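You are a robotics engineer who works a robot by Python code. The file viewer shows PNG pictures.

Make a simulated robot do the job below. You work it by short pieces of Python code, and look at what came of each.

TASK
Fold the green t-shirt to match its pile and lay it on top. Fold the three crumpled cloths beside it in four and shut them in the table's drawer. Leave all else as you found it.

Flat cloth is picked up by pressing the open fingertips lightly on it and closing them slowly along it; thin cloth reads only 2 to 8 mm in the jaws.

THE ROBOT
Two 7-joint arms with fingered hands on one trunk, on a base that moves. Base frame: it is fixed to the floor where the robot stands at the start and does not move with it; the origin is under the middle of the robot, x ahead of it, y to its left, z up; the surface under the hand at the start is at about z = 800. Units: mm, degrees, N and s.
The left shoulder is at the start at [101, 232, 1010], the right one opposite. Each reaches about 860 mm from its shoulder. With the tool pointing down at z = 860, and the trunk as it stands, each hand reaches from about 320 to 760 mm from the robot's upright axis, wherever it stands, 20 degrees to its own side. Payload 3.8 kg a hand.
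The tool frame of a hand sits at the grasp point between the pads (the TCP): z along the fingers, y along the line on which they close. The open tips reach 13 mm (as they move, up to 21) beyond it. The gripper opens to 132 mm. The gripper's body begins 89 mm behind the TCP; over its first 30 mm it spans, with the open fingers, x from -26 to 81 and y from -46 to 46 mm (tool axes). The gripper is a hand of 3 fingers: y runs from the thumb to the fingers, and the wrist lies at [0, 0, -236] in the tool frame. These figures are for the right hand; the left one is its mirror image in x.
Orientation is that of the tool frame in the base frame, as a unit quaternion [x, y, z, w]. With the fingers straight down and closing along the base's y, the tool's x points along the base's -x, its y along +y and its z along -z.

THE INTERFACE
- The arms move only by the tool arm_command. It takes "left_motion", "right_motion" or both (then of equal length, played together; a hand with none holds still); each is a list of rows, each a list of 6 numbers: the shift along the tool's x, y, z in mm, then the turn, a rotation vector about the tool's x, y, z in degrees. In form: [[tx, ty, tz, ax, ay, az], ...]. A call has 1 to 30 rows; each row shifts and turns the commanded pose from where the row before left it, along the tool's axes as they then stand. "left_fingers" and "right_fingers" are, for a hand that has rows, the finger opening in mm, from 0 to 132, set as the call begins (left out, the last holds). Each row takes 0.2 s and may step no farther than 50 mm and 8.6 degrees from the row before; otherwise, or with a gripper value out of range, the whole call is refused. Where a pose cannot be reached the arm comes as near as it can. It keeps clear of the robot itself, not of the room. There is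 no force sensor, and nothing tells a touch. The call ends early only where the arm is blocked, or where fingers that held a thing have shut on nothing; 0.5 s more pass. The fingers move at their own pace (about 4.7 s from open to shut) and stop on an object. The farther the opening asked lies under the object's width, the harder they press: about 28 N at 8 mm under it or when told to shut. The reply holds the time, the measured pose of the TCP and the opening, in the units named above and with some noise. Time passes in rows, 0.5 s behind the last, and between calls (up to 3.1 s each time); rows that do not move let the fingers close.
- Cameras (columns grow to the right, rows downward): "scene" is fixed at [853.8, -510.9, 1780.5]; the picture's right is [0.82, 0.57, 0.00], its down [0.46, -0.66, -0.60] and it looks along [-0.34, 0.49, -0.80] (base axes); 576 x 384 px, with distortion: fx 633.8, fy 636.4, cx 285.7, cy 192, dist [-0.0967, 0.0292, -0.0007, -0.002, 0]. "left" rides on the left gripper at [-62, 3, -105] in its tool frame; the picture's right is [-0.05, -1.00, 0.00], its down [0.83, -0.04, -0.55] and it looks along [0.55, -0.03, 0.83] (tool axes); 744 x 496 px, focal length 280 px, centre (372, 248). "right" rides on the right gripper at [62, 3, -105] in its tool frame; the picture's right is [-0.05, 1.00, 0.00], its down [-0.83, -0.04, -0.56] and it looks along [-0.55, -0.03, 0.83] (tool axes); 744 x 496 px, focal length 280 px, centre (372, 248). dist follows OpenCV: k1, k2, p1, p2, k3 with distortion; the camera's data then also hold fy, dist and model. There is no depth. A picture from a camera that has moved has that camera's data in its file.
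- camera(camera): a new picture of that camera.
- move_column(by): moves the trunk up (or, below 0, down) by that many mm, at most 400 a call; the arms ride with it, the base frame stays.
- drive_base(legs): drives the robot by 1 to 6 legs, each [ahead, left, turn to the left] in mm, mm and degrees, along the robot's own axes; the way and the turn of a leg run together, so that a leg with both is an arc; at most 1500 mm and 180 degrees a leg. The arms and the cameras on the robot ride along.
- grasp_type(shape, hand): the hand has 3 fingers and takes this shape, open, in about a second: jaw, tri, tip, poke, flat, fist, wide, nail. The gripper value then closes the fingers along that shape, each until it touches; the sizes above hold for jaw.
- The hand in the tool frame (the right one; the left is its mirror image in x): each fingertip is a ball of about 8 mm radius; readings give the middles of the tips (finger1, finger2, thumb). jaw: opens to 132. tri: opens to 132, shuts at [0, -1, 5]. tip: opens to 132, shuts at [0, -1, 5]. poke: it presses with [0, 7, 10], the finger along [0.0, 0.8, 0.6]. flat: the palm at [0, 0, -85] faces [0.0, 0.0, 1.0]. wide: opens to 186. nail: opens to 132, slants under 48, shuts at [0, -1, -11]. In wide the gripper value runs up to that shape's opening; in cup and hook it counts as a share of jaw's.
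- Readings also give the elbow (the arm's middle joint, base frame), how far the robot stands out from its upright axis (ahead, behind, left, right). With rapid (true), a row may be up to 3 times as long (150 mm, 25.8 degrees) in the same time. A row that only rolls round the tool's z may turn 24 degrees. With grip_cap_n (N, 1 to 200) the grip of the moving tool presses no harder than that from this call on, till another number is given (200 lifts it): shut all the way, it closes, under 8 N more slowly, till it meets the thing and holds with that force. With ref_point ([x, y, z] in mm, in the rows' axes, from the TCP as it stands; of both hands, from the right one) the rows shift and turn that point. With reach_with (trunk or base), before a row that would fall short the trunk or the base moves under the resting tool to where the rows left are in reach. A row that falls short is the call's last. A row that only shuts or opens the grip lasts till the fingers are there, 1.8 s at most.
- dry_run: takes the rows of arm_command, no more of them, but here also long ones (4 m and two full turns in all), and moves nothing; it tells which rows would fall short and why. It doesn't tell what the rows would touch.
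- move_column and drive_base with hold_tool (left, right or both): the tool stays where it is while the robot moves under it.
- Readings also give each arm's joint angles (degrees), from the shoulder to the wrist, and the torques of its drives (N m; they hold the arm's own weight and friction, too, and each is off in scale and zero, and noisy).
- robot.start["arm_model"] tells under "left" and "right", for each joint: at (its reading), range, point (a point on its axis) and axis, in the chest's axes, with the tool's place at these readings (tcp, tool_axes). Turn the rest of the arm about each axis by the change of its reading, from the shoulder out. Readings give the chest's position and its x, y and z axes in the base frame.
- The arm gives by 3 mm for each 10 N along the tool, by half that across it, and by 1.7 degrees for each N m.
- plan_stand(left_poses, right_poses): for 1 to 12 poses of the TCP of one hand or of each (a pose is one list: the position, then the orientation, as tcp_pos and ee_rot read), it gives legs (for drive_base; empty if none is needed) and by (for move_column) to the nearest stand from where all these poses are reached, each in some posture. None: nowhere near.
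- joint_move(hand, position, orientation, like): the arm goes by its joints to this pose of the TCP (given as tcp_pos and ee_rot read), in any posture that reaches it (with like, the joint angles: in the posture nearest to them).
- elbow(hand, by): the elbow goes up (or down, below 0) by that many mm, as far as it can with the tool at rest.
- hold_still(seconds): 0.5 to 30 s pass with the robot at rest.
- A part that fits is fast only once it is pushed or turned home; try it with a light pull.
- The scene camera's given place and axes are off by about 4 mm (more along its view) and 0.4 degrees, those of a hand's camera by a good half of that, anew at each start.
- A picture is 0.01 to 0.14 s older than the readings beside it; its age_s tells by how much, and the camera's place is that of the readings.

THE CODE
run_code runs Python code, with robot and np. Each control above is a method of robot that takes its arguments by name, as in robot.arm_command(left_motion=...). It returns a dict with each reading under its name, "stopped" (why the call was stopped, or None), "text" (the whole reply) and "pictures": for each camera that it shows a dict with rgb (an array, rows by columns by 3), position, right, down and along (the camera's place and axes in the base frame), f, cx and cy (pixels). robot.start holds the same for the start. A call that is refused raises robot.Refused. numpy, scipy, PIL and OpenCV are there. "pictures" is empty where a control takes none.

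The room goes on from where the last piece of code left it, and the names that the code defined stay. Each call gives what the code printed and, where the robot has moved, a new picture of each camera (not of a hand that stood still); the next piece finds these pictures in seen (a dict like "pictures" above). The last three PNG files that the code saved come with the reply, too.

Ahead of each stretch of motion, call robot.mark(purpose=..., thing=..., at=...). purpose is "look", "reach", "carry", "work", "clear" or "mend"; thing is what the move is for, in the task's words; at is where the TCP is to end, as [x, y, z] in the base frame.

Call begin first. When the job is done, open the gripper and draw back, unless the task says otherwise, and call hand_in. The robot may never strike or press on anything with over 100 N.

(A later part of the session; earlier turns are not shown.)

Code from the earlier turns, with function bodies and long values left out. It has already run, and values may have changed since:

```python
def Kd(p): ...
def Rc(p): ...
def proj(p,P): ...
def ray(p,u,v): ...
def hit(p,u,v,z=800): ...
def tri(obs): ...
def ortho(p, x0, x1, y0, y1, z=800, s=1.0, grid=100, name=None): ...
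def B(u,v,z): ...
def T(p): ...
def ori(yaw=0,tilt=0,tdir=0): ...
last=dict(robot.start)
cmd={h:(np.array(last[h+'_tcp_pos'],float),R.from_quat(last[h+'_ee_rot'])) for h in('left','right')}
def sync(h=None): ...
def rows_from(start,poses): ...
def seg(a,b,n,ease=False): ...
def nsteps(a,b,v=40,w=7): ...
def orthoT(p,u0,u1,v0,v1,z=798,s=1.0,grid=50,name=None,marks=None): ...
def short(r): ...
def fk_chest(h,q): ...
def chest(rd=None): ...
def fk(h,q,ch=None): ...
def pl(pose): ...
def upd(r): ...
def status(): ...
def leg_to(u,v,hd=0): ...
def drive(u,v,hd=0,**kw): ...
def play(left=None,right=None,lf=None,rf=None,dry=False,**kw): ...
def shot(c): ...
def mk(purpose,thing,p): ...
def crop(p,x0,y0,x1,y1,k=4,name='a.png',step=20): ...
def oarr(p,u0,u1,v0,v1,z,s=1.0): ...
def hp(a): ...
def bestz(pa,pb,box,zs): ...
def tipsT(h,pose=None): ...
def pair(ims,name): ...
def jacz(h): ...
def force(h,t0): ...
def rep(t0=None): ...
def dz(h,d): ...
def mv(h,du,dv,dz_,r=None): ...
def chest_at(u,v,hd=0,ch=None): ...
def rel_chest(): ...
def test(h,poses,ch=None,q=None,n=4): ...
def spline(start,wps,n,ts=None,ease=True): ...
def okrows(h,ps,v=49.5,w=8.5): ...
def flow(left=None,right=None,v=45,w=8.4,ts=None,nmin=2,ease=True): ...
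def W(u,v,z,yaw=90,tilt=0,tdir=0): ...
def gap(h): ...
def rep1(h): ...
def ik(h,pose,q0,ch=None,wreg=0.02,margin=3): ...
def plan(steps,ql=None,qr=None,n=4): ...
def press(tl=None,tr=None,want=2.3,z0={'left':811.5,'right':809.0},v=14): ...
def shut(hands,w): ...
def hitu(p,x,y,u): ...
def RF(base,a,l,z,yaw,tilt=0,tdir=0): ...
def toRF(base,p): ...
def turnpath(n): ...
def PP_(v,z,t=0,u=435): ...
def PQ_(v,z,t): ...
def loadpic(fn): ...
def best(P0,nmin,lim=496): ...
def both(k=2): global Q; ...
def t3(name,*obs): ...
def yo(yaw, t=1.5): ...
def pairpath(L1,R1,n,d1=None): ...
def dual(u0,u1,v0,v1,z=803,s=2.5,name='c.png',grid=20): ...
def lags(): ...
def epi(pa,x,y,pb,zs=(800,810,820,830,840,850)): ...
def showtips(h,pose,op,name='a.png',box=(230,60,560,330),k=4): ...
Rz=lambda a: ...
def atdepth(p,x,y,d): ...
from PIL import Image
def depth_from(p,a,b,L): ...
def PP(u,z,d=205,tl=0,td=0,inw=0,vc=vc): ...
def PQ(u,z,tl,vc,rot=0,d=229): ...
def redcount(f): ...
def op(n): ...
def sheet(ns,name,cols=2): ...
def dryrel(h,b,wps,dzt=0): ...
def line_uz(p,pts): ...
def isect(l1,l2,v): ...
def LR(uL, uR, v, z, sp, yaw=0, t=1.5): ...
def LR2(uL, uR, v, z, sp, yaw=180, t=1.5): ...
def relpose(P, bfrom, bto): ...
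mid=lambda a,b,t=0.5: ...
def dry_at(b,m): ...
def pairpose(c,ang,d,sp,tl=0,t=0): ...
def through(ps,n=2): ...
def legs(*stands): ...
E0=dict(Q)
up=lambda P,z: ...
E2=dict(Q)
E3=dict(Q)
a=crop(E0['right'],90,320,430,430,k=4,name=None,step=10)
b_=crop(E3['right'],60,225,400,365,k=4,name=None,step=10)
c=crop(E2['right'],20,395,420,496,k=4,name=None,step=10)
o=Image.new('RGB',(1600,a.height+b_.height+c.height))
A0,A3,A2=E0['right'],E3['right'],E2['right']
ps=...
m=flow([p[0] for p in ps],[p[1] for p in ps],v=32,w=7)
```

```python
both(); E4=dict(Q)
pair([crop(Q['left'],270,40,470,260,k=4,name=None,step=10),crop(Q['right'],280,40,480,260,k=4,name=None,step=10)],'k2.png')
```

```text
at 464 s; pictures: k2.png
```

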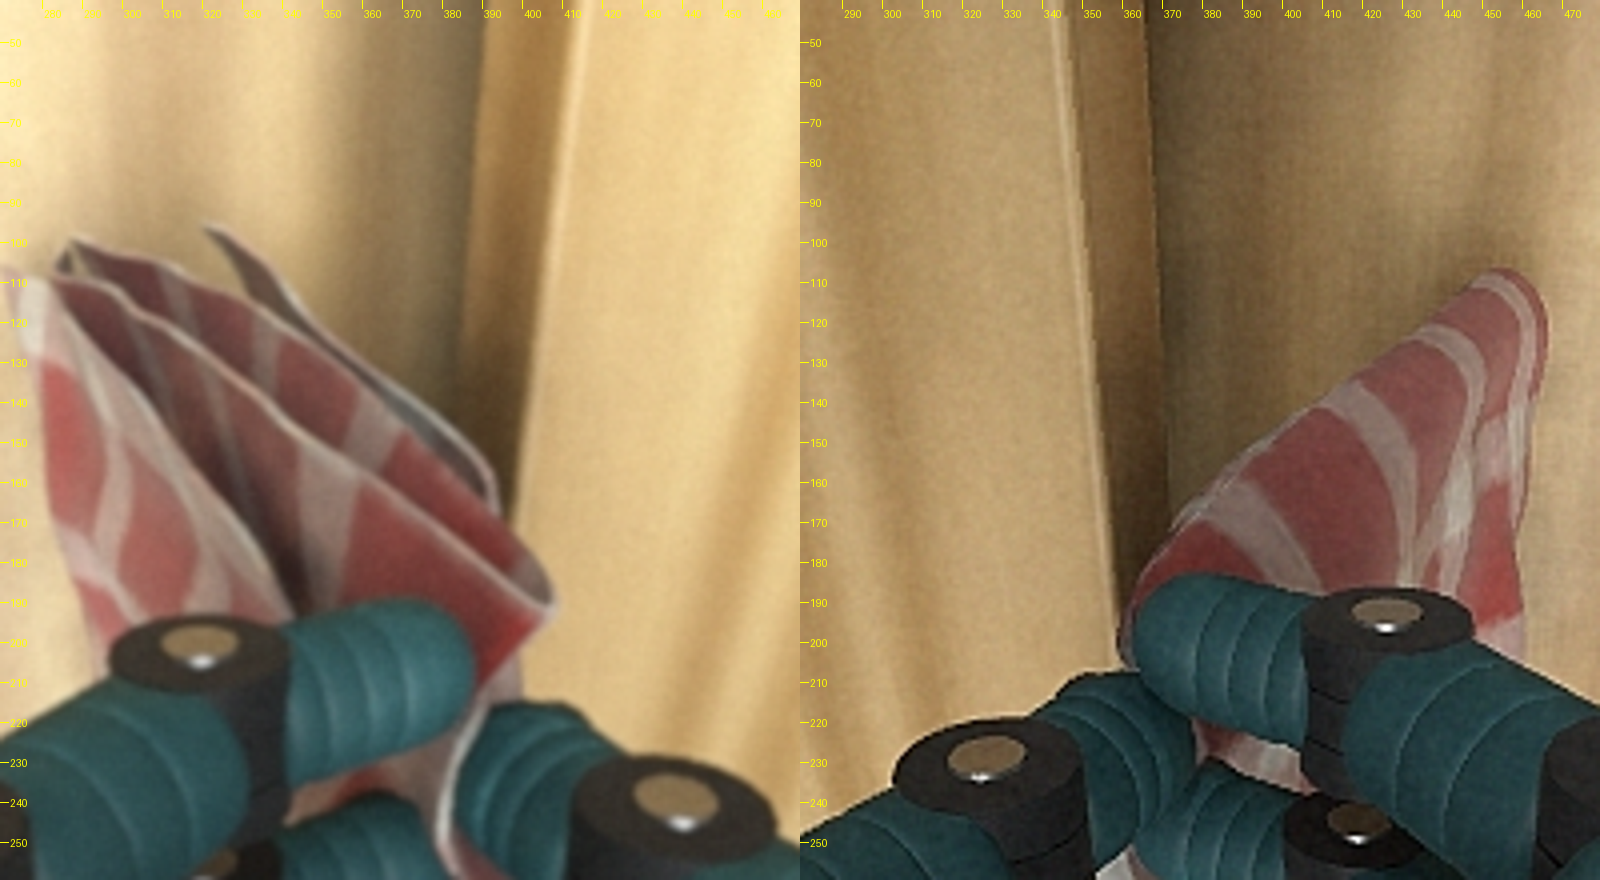

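```python
for z in (672,682):
    print(z,[np.round(T(hit(Q['left'],x,y,z)),0).tolist() for x,y in((270,107),(287,99),(321,96))],[np.round(T(hit(Q['right'],x,y,z)),0).tolist() for x,y in((455,107),(466,122),(458,190))])
print('edge L',np.round(T(hit(Q['left'],413,50,799)),1),np.round(T(hit(Q['left'],401,150,799)),1),'edge R',np.round(T(hit(Q['right'],345,50,799)),1),np.round(T(hit(Q['right'],355,160,799)),1))
print('floor FR corner from left',np.round(T(hit(Q['left'],66,341,653)),1), 'wall top', np.round(T(hit(Q['left'],33,420,748)),1))
```

```text
672 [[78.0, -914.0, 672.0], [94.0, -907.0, 672.0], [126.0, -905.0, 672.0]] [[97.0, -1055.0, 672.0], [86.0, -1042.0, 672.0], [85.0, -973.0, 672.0]]
682 [[76.0, -912.0, 682.0], [92.0, -906.0, 682.0], [123.0, -903.0, 682.0]] [[95.0, -1057.0, 682.0], [84.0, -1045.0, 682.0], [84.0, -978.0, 682.0]]
edge L [ 143.1 -863.7  799. ] [ 143.  -920.3  799. ] edge R [  135.6 -1105.6   799. ] [  136.3 -1043.2   799. ]
floor FR corner from left [ -170.7 -1148.2   653. ] wall top [ -163.8 -1141.4   748. ]
at 464 s; pictures: none, as the robot has not moved
```

```python
vc=-985
ps=[pairpose((u,vc,z),90,113,2,tl=t) for u,z,t in((107,860,28),(86,844,28),(58,827,28),(28,801,28))]
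m=flow([p[0] for p in ps],[p[1] for p in ps],v=14)
print(len(m['left']),[np.round(T(p[0]))[[0,2]].tolist() for p in m['left']])
if play(**m,dry=True):
    play(**m); lags()
    both(); E5=dict(Q)
    pair([crop(Q['left'],250,40,520,280,k=3,name=None,step=10),crop(Q['right'],230,40,500,280,k=3,name=None,step=10)],'k2.png')
```

```text
13 [[94.0, 872.0], [102.0, 867.0], [107.0, 862.0], [105.0, 856.0], [94.0, 849.0], [83.0, 842.0], [72.0, 836.0], [62.0, 830.0], [53.0, 823.0], [45.0, 817.0], [38.0, 811.0], [32.0, 805.0], [28.0, 801.0]]
dry: every row is in reach
left lag 0.9 [  28.3 -929.5  801.9] [[-12.2, 2.6, 4.3], [11.5, 3.8, 3.5], [0.0, -11.9, 2.6]] 2.0
right lag 0.5 [   28.4 -1040.6   801.5] [[12.1, 3.4, 5.6], [-12.3, 0.2, 2.9], [0.5, -7.8, 3.2]] 0.0
at 467 s; pictures: scene, right, left, k2.png
```

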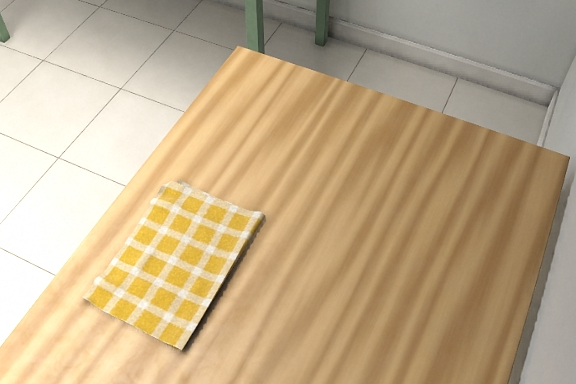

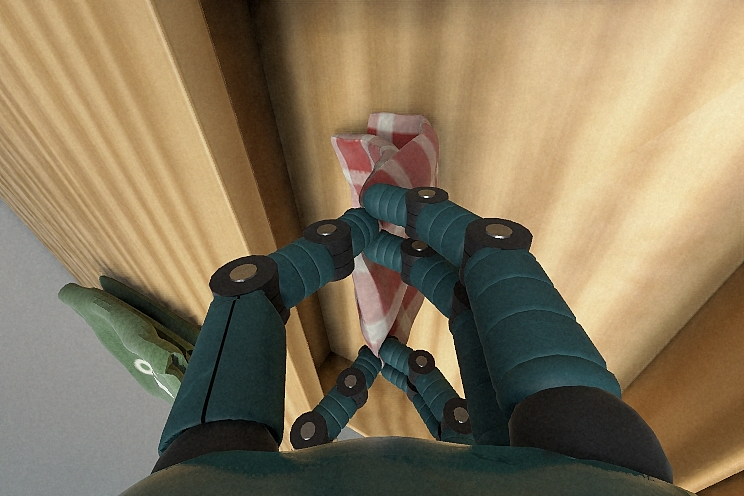

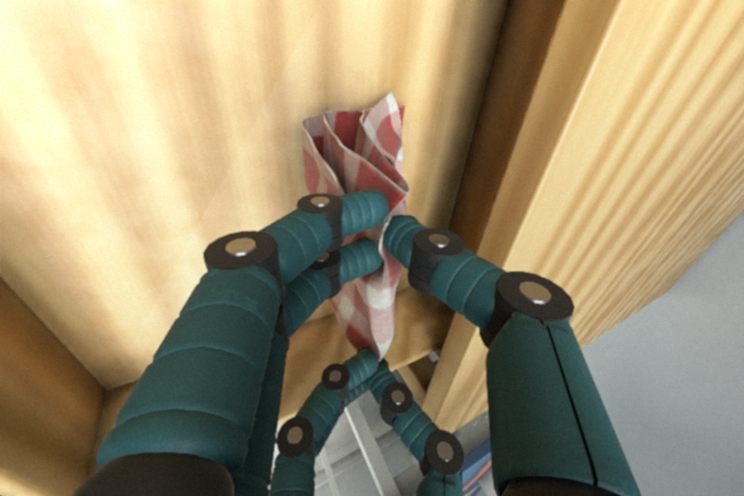

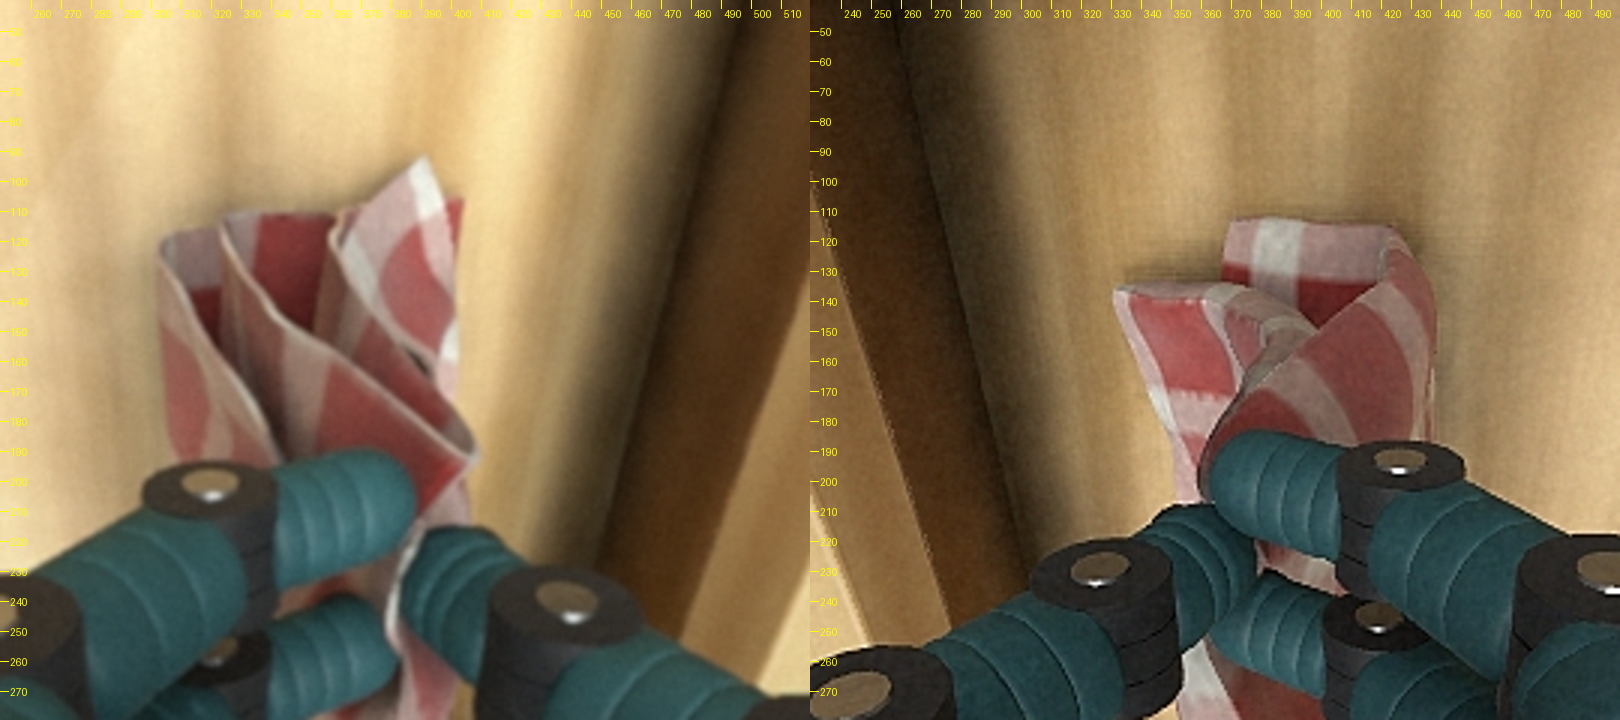

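```python
print([np.round(T(hit(Q['left'],x,y,657)),0).tolist() for x,y in((404,106),(390,91),(303,120))],[np.round(T(hit(Q['right'],x,y,657)),0).tolist() for x,y in((370,112),(331,136),(428,118))])
ps=[pairpose((u,vc,z),90,113,2,tl=t) for u,z,t in((-20,757,26),(-58,714,23),(-80,686,21))]
m=flow([p[0] for p in ps],[p[1] for p in ps],v=18)
if play(**m,dry=True):
    play(**m); lags()
    both(); E6=dict(Q)
    dual(-180,180,-1120,-850,z=658,s=2.4,name='k1.png')
```

```text
[[135.0, -904.0, 657.0], [119.0, -893.0, 657.0], [42.0, -913.0, 657.0]] [[105.0, -1061.0, 657.0], [150.0, -1039.0, 657.0], [53.0, -1058.0, 657.0]]
dry: every row is in reach
left lag 0.8 [ -80.  -929.7  686.8] [[-12.2, 2.6, 4.3], [11.5, 3.8, 3.5], [0.0, -11.9, 2.6]] 2.0
right lag 0.1 [  -79.7 -1040.1   686.1] [[12.0, 2.4, 5.1], [-12.3, 0.2, 2.9], [0.5, -7.8, 3.2]] 0.0
at 472 s; pictures: scene, right, left, k1.png
```

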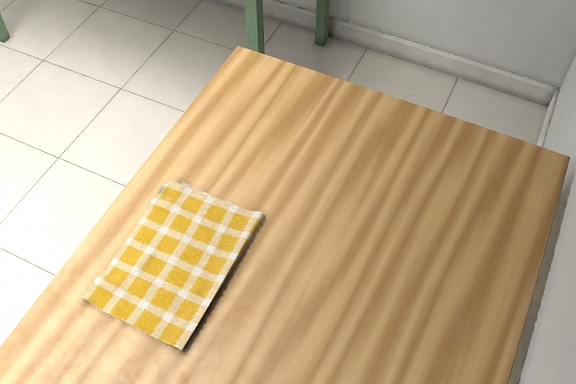

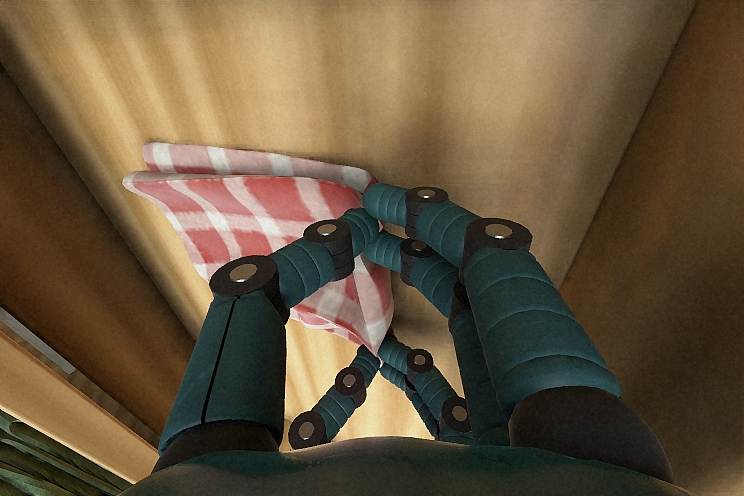

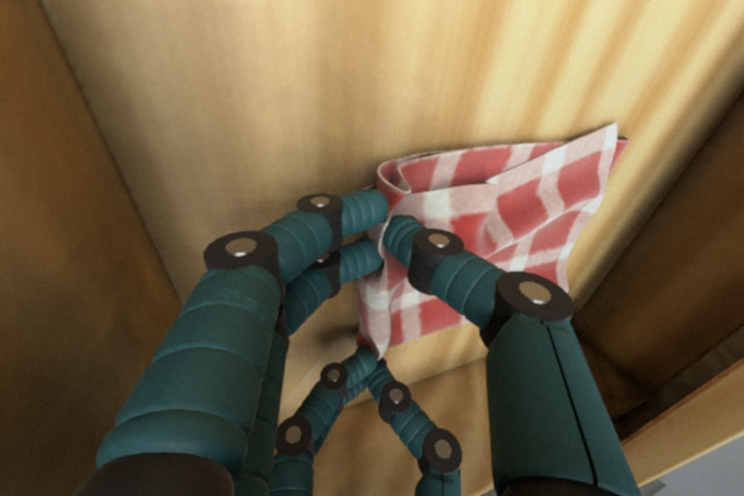

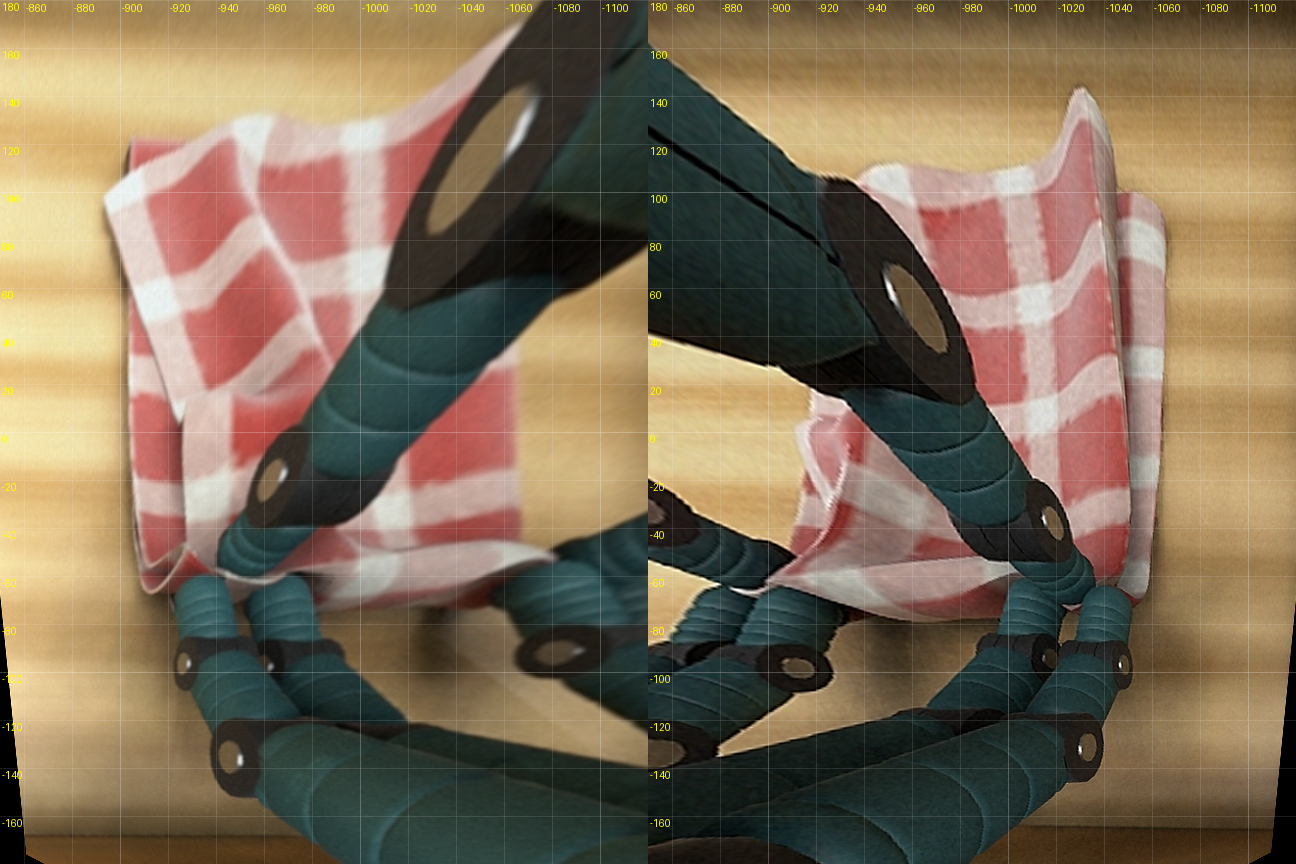

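```python
p=pairpose((-86,vc,678),90,113,2,tl=20)
play(left=seg(cmd['left'],p[0],2),right=seg(cmd['right'],p[1],2)); lags()
mk('clear','red cloth',B(-40,-985,800))
play(left=[p[0]]*6,right=[p[1]]*6,lf=22,rf=22); lags()
both(); E7=dict(Q)
dual(-180,180,-1120,-850,z=658,s=2.4,name='k1.png')
```

```text
left lag 0.4 [ -86.  -929.6  678.4] [[-12.2, 2.6, 4.3], [11.5, 3.8, 3.5], [0.0, -11.9, 2.6]] 2.0
right lag 0.6 [  -85.4 -1040.3   678.6] [[12.0, 2.4, 5.1], [-12.3, 0.2, 2.9], [0.3, -6.6, 2.5]] 0.0
left lag 0.9 [ -85.8 -929.3  678.9] [[-11.5, 19.4, 4.5], [11.9, 19.8, 5.7], [0.3, -19.6, 4.1]] 23.0
right lag 0.6 [  -85.3 -1040.6   678.6] [[11.9, 18.5, 4.8], [-12.3, 20.0, 4.8], [0.3, -20.0, 4.7]] 22.6
at 478 s; pictures: scene, right, left, k1.png
```

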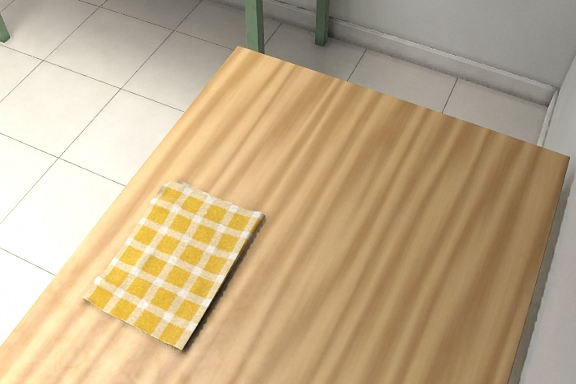

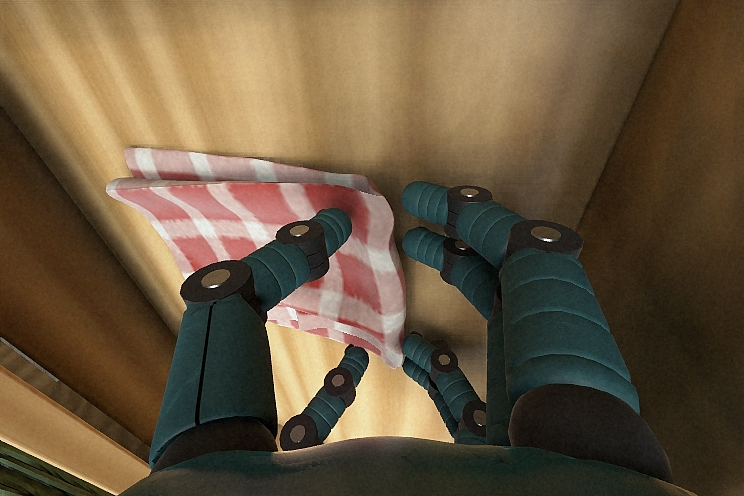

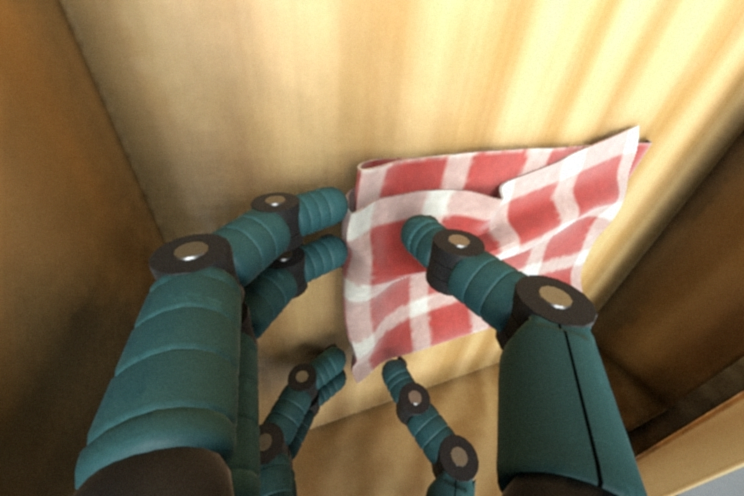

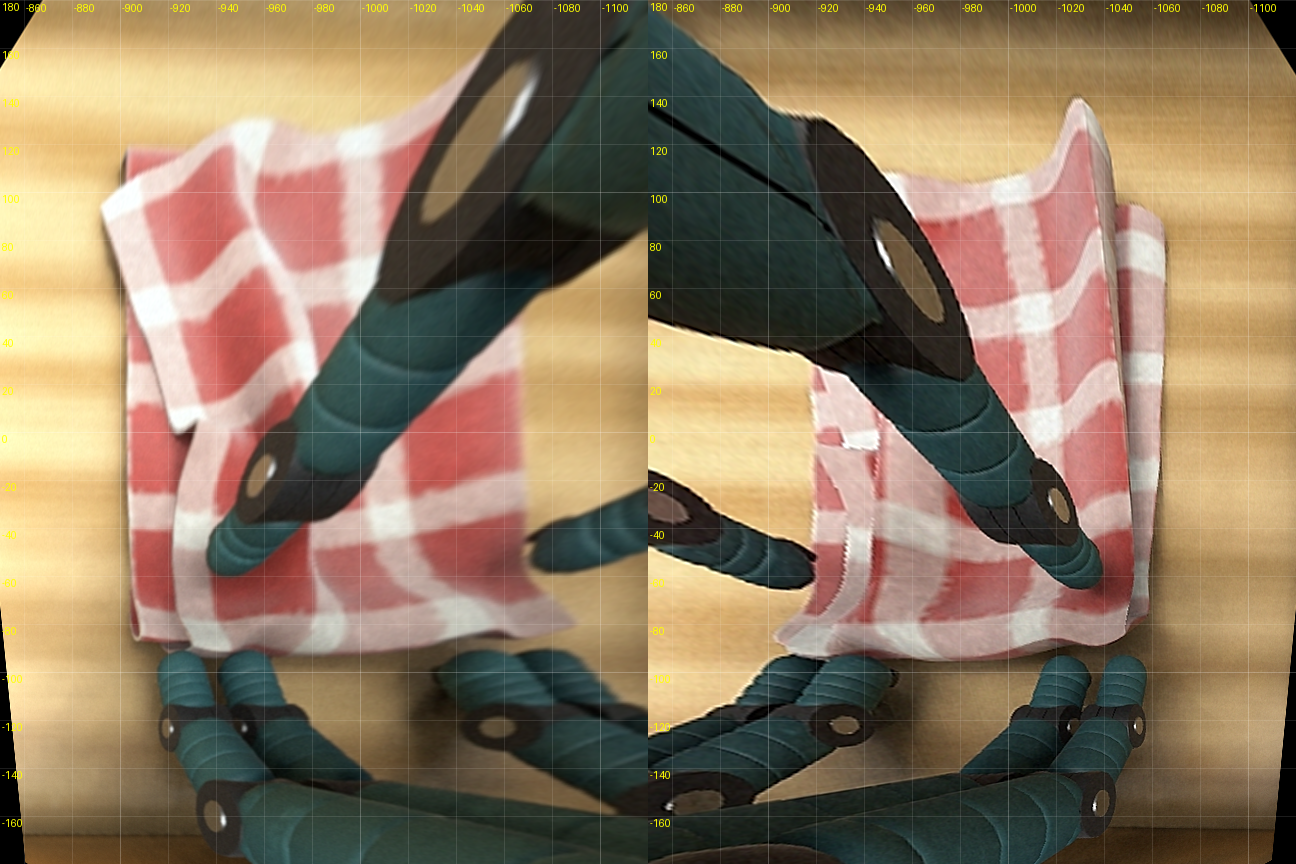

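```python
ps=[pairpose((-87,vc,705),90,113,2,tl=17),pairpose((-60,vc,760),90,130,2,tl=12),pairpose((-30,vc+5,825),90,190,2,tl=6)]
m=flow([p[0] for p in ps],[p[1] for p in ps],v=26)
if play(**m,dry=True):
    play(**m,lf=40,rf=40); lags()
    both(); E8=dict(Q)
    dual(-140,180,-1120,-850,z=660,s=2.7,name='k1.png')
```

```text
dry: every row is in reach
left lag 0.8 [ -29.7 -886.2  825.8] [[-11.8, 28.6, 5.2], [11.4, 27.8, 5.6], [0.5, -29.0, 4.0]] 39.6
right lag 0.3 [  -29.7 -1074.7   825.3] [[12.2, 28.1, 5.3], [-11.3, 27.6, 4.7], [0.0, -28.8, 4.0]] 39.8
at 480 s; pictures: scene, right, left, k1.png
```

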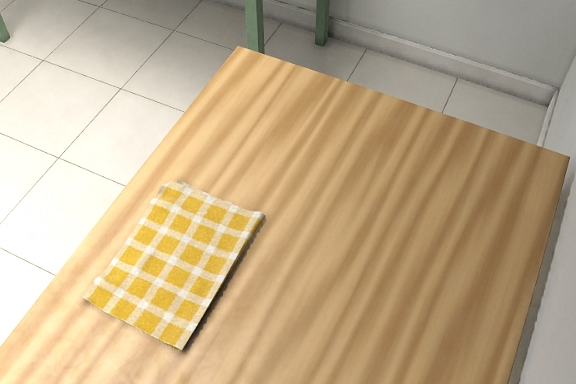

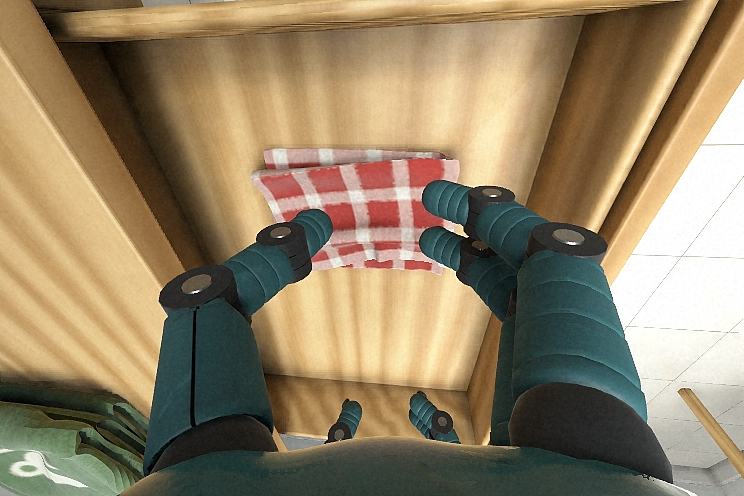

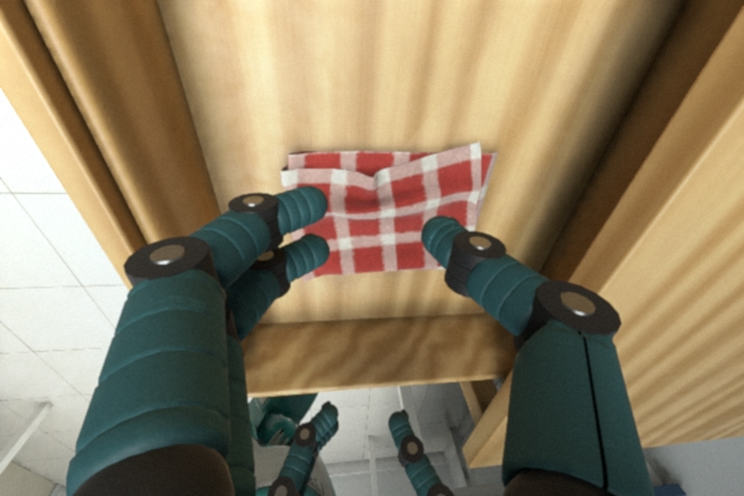

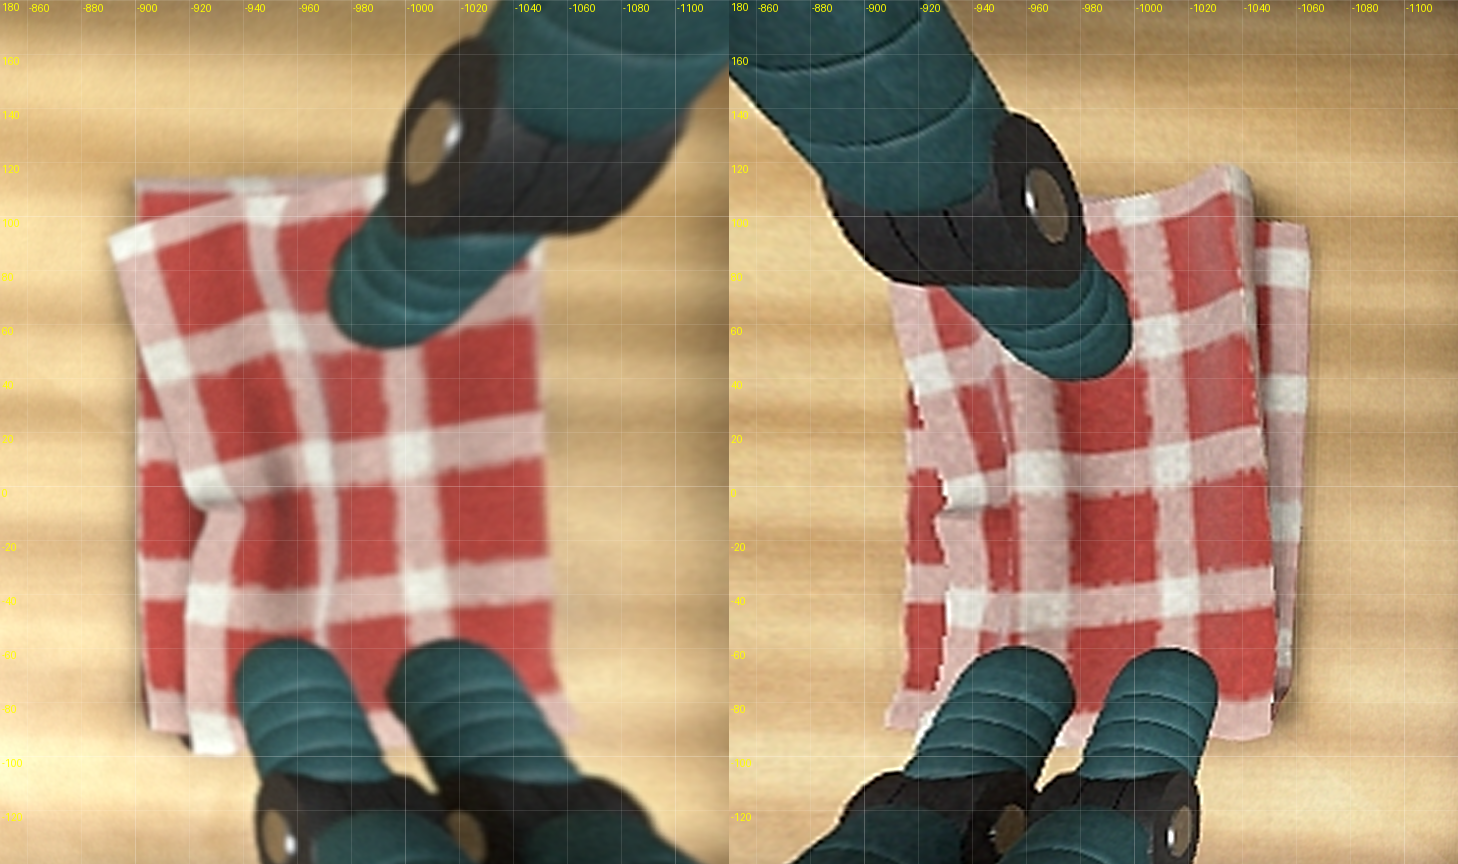

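```python
def ot(nm,a,b,z=660):
    pa=proj(Q['left'],B(a[0],a[1],z))[0]; pb=proj(Q['right'],B(b[0],b[1],z))[0]
    return t3(nm,(Q['left'],*pa),(Q['right'],*pb))
ot('bottom layer near left',(-88,-905),(-87,-908))
ot('bottom band',(-37,-901),(-35,-913))
ot('ridge cross',(10,-967),(5,-965))
ot('cross2',(12,-1002),(7,-1013))
ot('cross3',(-39,-1008),(-42,-1016))
ot('hem cross',(-43,-927),(-45,-937))
ot('kink',(0,-925),(-2,-940))
ot('hem cross far',(46,-912),(42,-925))
t3('far right top corner',(E7['right'],108,188),(Q['right'],253,174))
t3('far right low corner',(E7['right'],126,150),(Q['right'],264,151))
t3('far left top corner',(E7['left'],638,126),(Q['left'],480,143))
t3('far left low corner',(E7['left'],651,143),(Q['left'],496,153))
pair([crop(Q['left'],270,130,510,290,k=4,name=None),crop(Q['right'],240,130,480,290,k=4,name=None)],'k2.png')
```

```text
bottom layer near left [ -87.9 -905.8  657.5] [[0.5, -0.0], [0.4, 0.1]]
bottom band [ -35.7 -904.1  649.7] [[1.0, 0.0], [0.8, 0.0]]
ridge cross [   7.1 -965.8  661.8] [[-2.3, -0.2], [-2.1, 0.2]]
cross2 [   11.4 -1008.2   650.5] [[-2.1, -0.2], [-2.3, 0.2]]
cross3 [  -40.4 -1012.8   653.2] [[-1.3, 0.0], [-1.4, 0.0]]
hem cross [ -44.  -930.4  651.4] [[-1.0, -0.0], [-0.8, -0.0]]
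kink [   1.1 -930.   647. ] [[-1.0, -0.1], [-0.8, 0.1]]
hem cross far [  47.6 -915.6  649. ] [[-1.9, -0.2], [-1.5, 0.3]]
far right top corner [  109.7 -1041.2   668.3] [[-0.7, -1.9], [0.4, 1.3]]
far right low corner [  100.5 -1060.1   650.6] [[0.1, 0.4], [-0.0, -0.3]]
far left top corner [  94.4 -892.1  657.9] [[0.1, -0.4], [-0.0, 0.3]]
far left low corner [ 112.6 -901.3  660.6] [[0.5, -1.5], [-0.2, 1.0]]
at 480 s; pictures: k2.png
```

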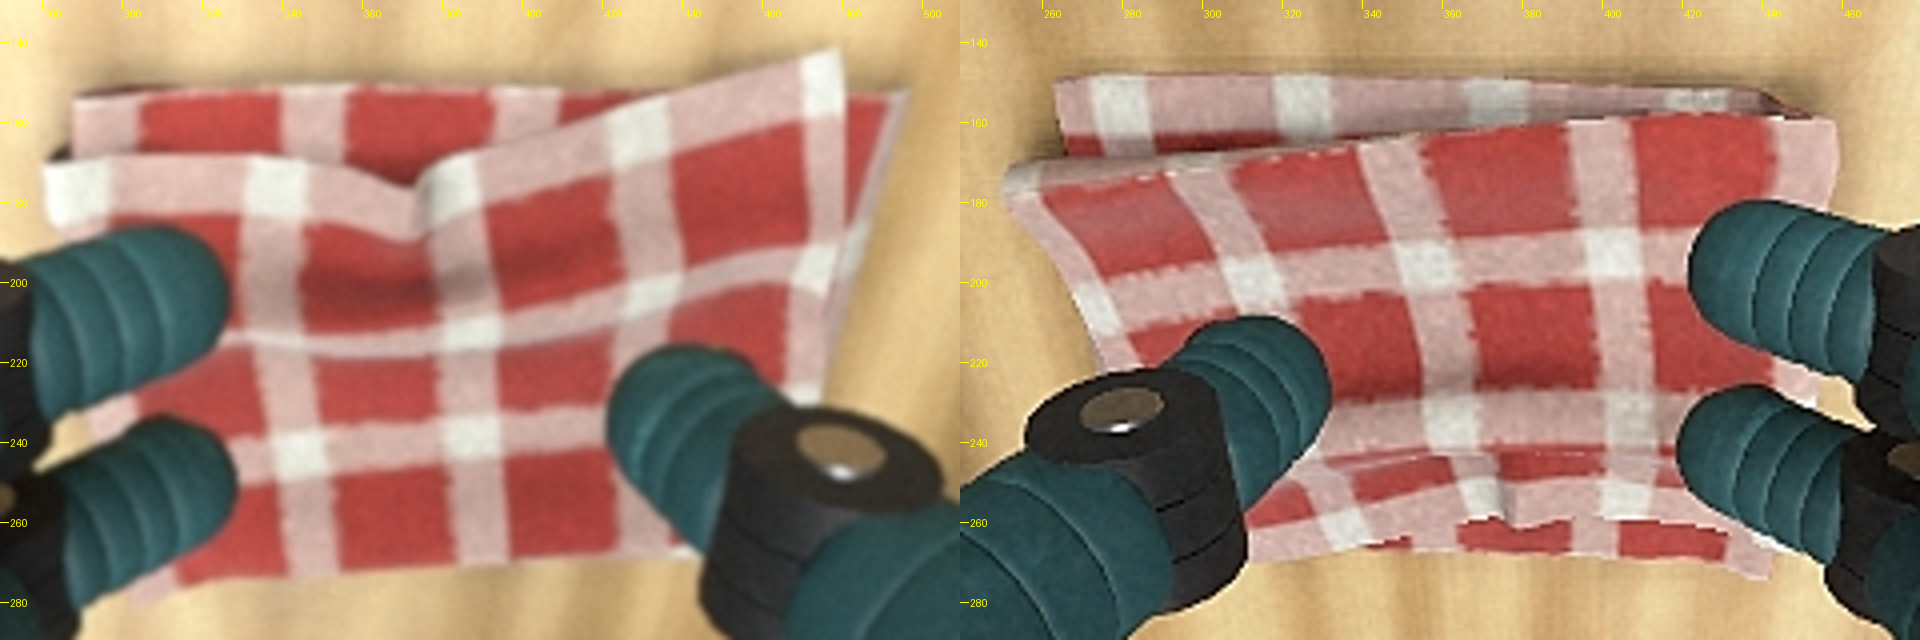

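```python
def stand():
    x,y,hd=last['robot x, y, heading']; b0=T([x,y,0]); return (b0[0],b0[1],hd-9.2)
bn=stand()
bY=(-220,-270,-15); bY2=(-220,-270,-50)
Lp,Rp=pairpose((322,-190,905),0,190,1)
L1,R1=relpose(Lp,bY,bn),relpose(Rp,bY,bn)
print(np.round(T(L1[0])),np.round(T(R1[0])))
Lm=mid(cmd['left'],L1); Lm=(Lm[0]+B(0,0,25),Lm[1]); Rm=mid(cmd['right'],R1); Rm=(Rm[0]+B(0,0,25),Rm[1])
m=flow([Lm,L1],[Rm,R1],v=45); print(len(m['left'])); play(**m,dry=True)
ps=[(relpose(cmd['left'],bn,bY),relpose(cmd['right'],bn,bY)),(relpose(Lm,bn,bY),relpose(Rm,bn,bY)),(Lp,Rp),pairpose((322,-190,810),0,180,1,t=1.5),pairpose((300,-190,985),0,180,1)]
ps2=[pairpose((200,-560,985),10,180,1),pairpose((130,-680,985),50,180,1),pairpose((90,-780,950),90,180,1,tl=12),pairpose((100,-790,810),90,180,1,tl=28),pairpose((-30,-790,680),90,180,1,tl=25)]
ps+= [[relpose(q,bY2,bY) for q in p] for p in ps2]
dry_at(bY,through(ps,3))
```

```text
[  31. -870.  905.] [  -64. -1035.   905.]
5
dry: every row is in reach
dry: every row is in reach
at 480 s; pictures: scene
```

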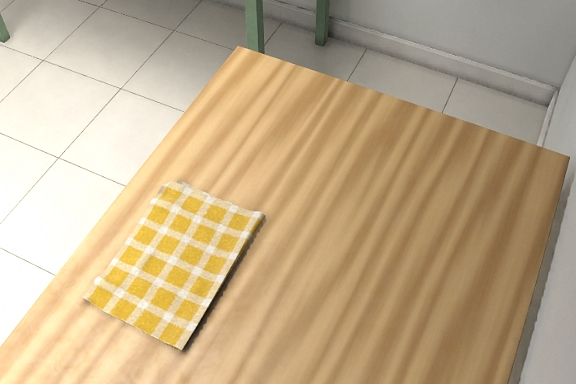

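```python
mk('reach','yellow cloth',B(322,-190,905))
play(**m,lf=30,rf=30)
lg=legs((-500,-1400,28),(-520,-450,-8),bY); print(np.round(lg))
r=upd(robot.drive_base(legs=lg)); sync(); print(r['stopped'])
status()
both(); F0=dict(Q)
dual(120,480,-380,0,z=802,s=2,name='k1.png')
```

```text
[[-191.  219.  -17.]
 [ 148.  955.  -36.]
 [ 258.  236.   -7.]]
None
t 494.5 base uv [-204.2 -268. ] hd -16.3 chest [-150. -284.  996.] travel [-294.0, 188.0]
left tcpT [ 434.8 -206.7  906. ] cmd [ 434.8 -206.7  906. ] w 29.6 q [134.  69. -86.  79. -72.  96. -35.]
right tcpT [ 246.6 -201.2  905.5] cmd [ 246.6 -201.2  905.5] w 30.4 q [152.  14. -88.  71. -61.  85. 162.]
at 494 s; pictures: scene, right, left, k1.png
```

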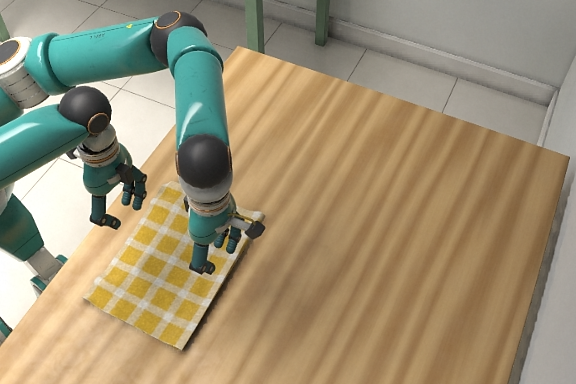

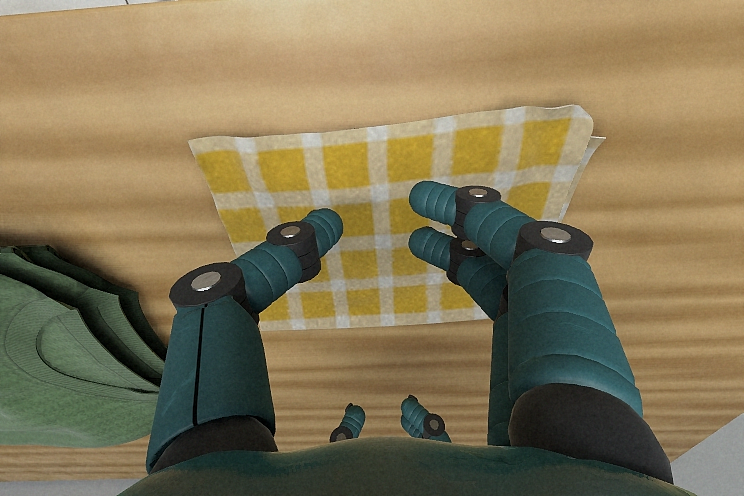

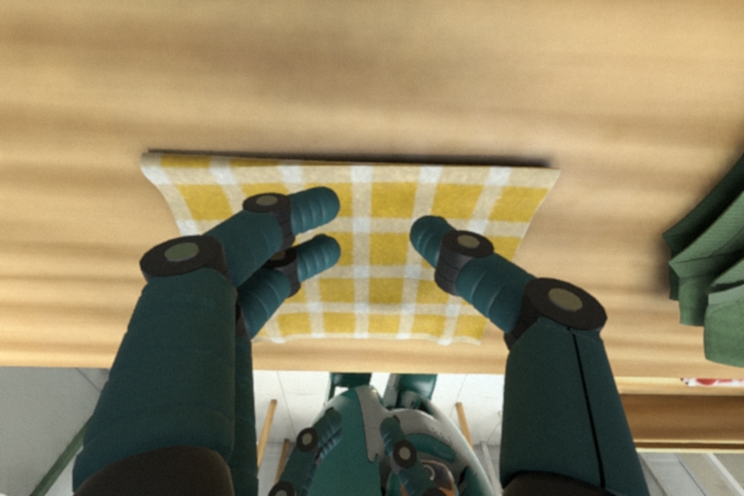

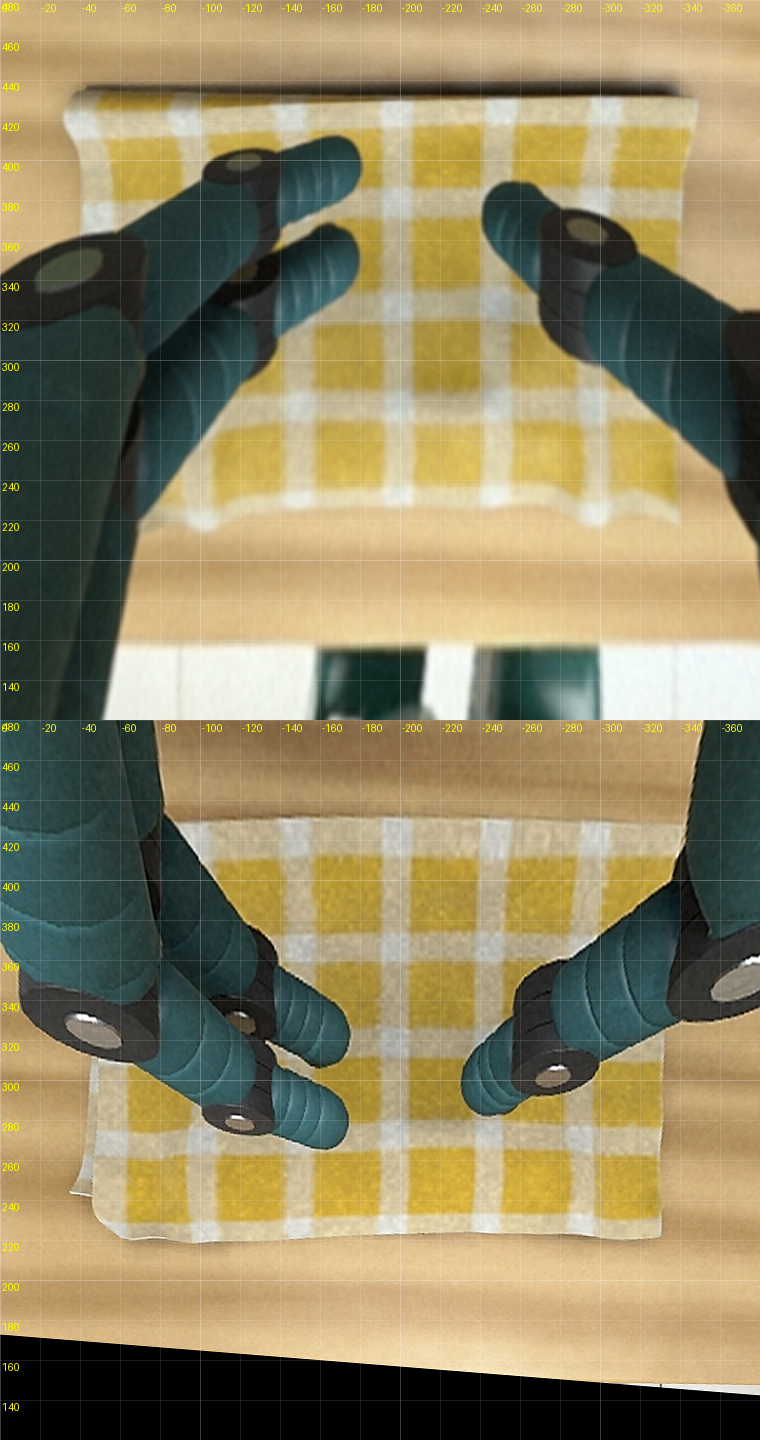

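```python
PL,PR=pairpose((334,-188.5,810),-1,174,1,t=1.5)
print(np.round(T(PL[0]),1),np.round(T(PR[0]),1))
mk('reach','yellow cloth',B(334,-188,810))
m=flow([up(PL,850),up(PL,822)],[up(PR,850),up(PR,822)],v=30)
if play(**m,dry=True):
    play(**m); lags()
    play(left=seg(cmd['left'],up(PL,810.5),3),right=seg(cmd['right'],up(PR,810),3)); lags()
    both()
    pair([crop(Q['left'],240,130,540,330,k=3,name=None),crop(Q['right'],240,130,540,330,k=3,name=None)],'k1.png')
```

```text
[ 421. -190.  810.] [ 247. -187.  810.]
dry: every row is in reach
left lag -0.5 [ 421.4 -189.   821.5] [[-12.4, 23.0, 5.1], [12.3, 23.2, 5.0], [0.1, -23.8, 4.6]] 29.6
right lag -0.8 [ 247.3 -186.3  821.2] [[11.8, 22.2, 5.2], [-12.3, 23.2, 5.0], [-0.6, -24.1, 3.6]] 30.4
left lag 1.5 [ 421.7 -190.   812. ] [[-12.4, 23.0, 5.1], [12.3, 23.2, 5.0], [0.0, -22.6, 3.7]] 29.9
right lag 1.5 [ 247.7 -186.9  811.5] [[11.6, 23.6, 5.3], [-12.3, 23.2, 5.0], [-0.6, -24.1, 3.6]] 30.8
at 497 s; pictures: scene, right, left, k1.png
```

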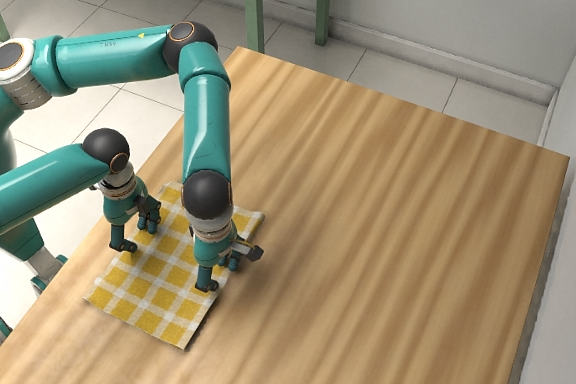

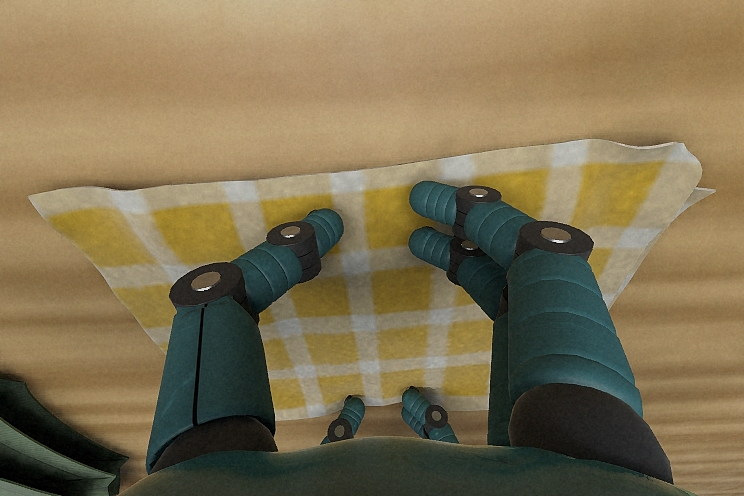

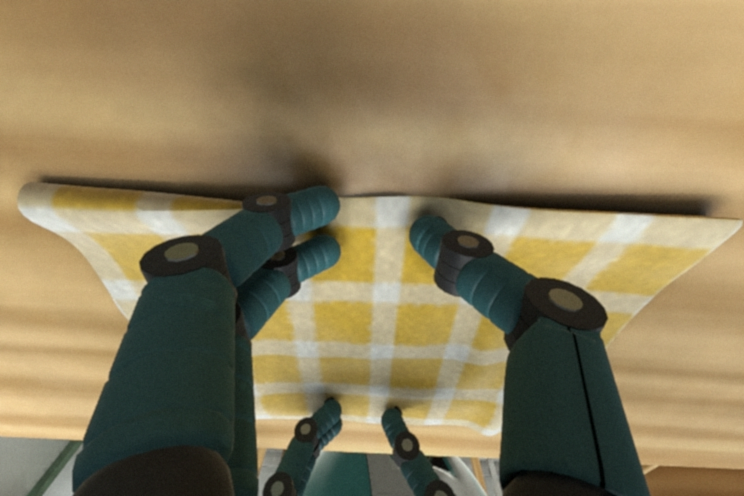

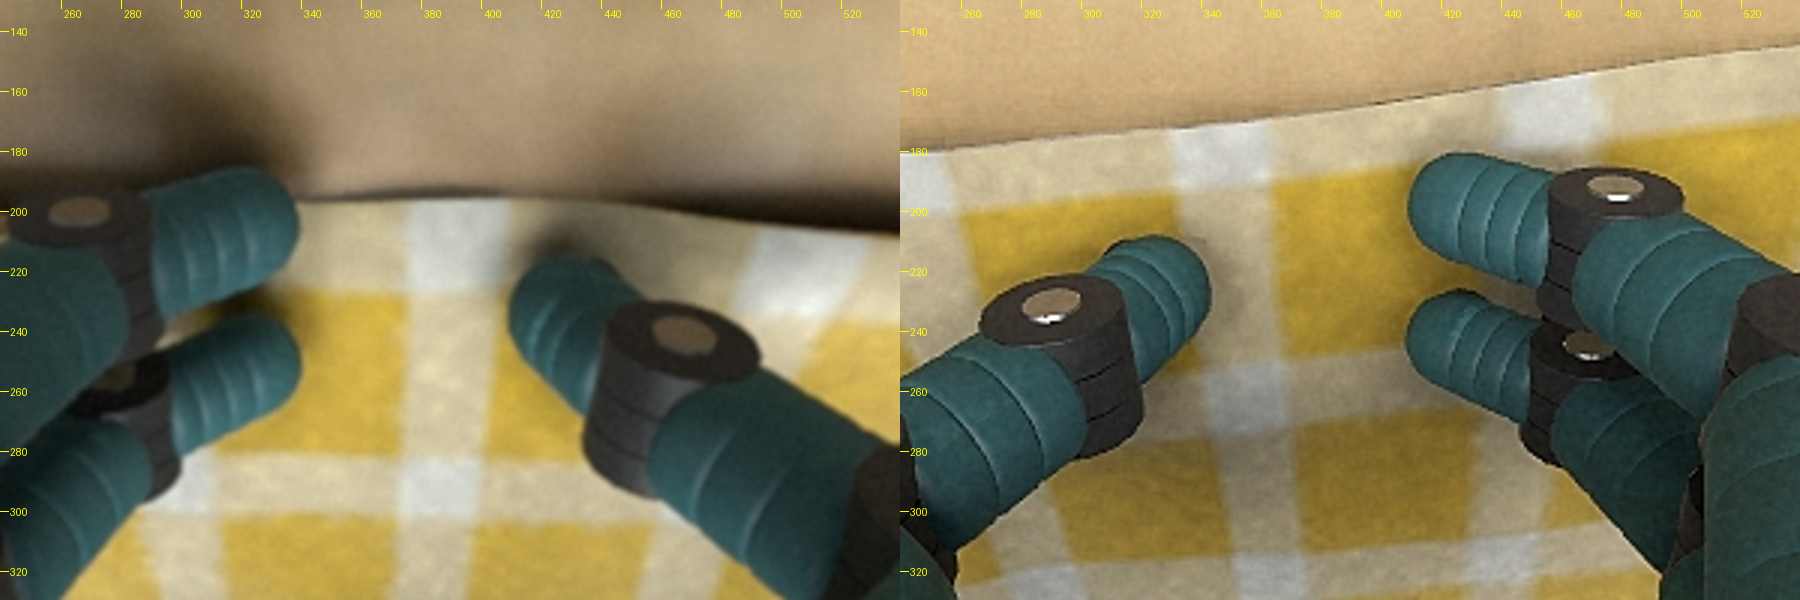

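```python
play(left=[dz('left',-1.2)],right=[dz('right',-1.2)]); lags()
mk('work','yellow cloth',B(310,-190,985))
shut(['left','right'],30)
both(); F1=dict(Q)
pair([crop(Q['left'],240,130,540,330,k=3,name=None),crop(Q['right'],240,130,540,330,k=3,name=None)],'k1.png')
if gap('left')>12 and gap('right')>12:
    ps=[pairpose((334,-188.5,860),-1,174,1,t=1),pairpose((328,-189,930),-1,175,1),pairpose((305,-190,985),-1,176,1)]
    m=flow([p[0] for p in ps],[p[1] for p in ps],v=24)
    if play(**m,dry=True): play(**m); lags()
```

```text
left lag 2.2 [ 421.6 -190.5  811.5] [[-12.4, 23.0, 5.1], [12.3, 23.2, 5.0], [0.0, -22.6, 3.7]] 30.6
right lag 2.6 [ 247.7 -187.   811.4] [[11.6, 23.6, 5.3], [-12.3, 23.2, 5.0], [-0.6, -24.1, 3.6]] 30.8
left gap 10.1 [[-12.5, 2.6, 5.0], [12.3, 3.2, 6.1], [-0.7, -7.2, 3.1]] w 0.0
right gap 9.8 [[11.6, 3.3, 5.4], [-12.0, 1.4, 5.7], [-0.4, -7.4, 4.2]] w 0.0
at 501 s; pictures: scene, right, left, k1.png
```

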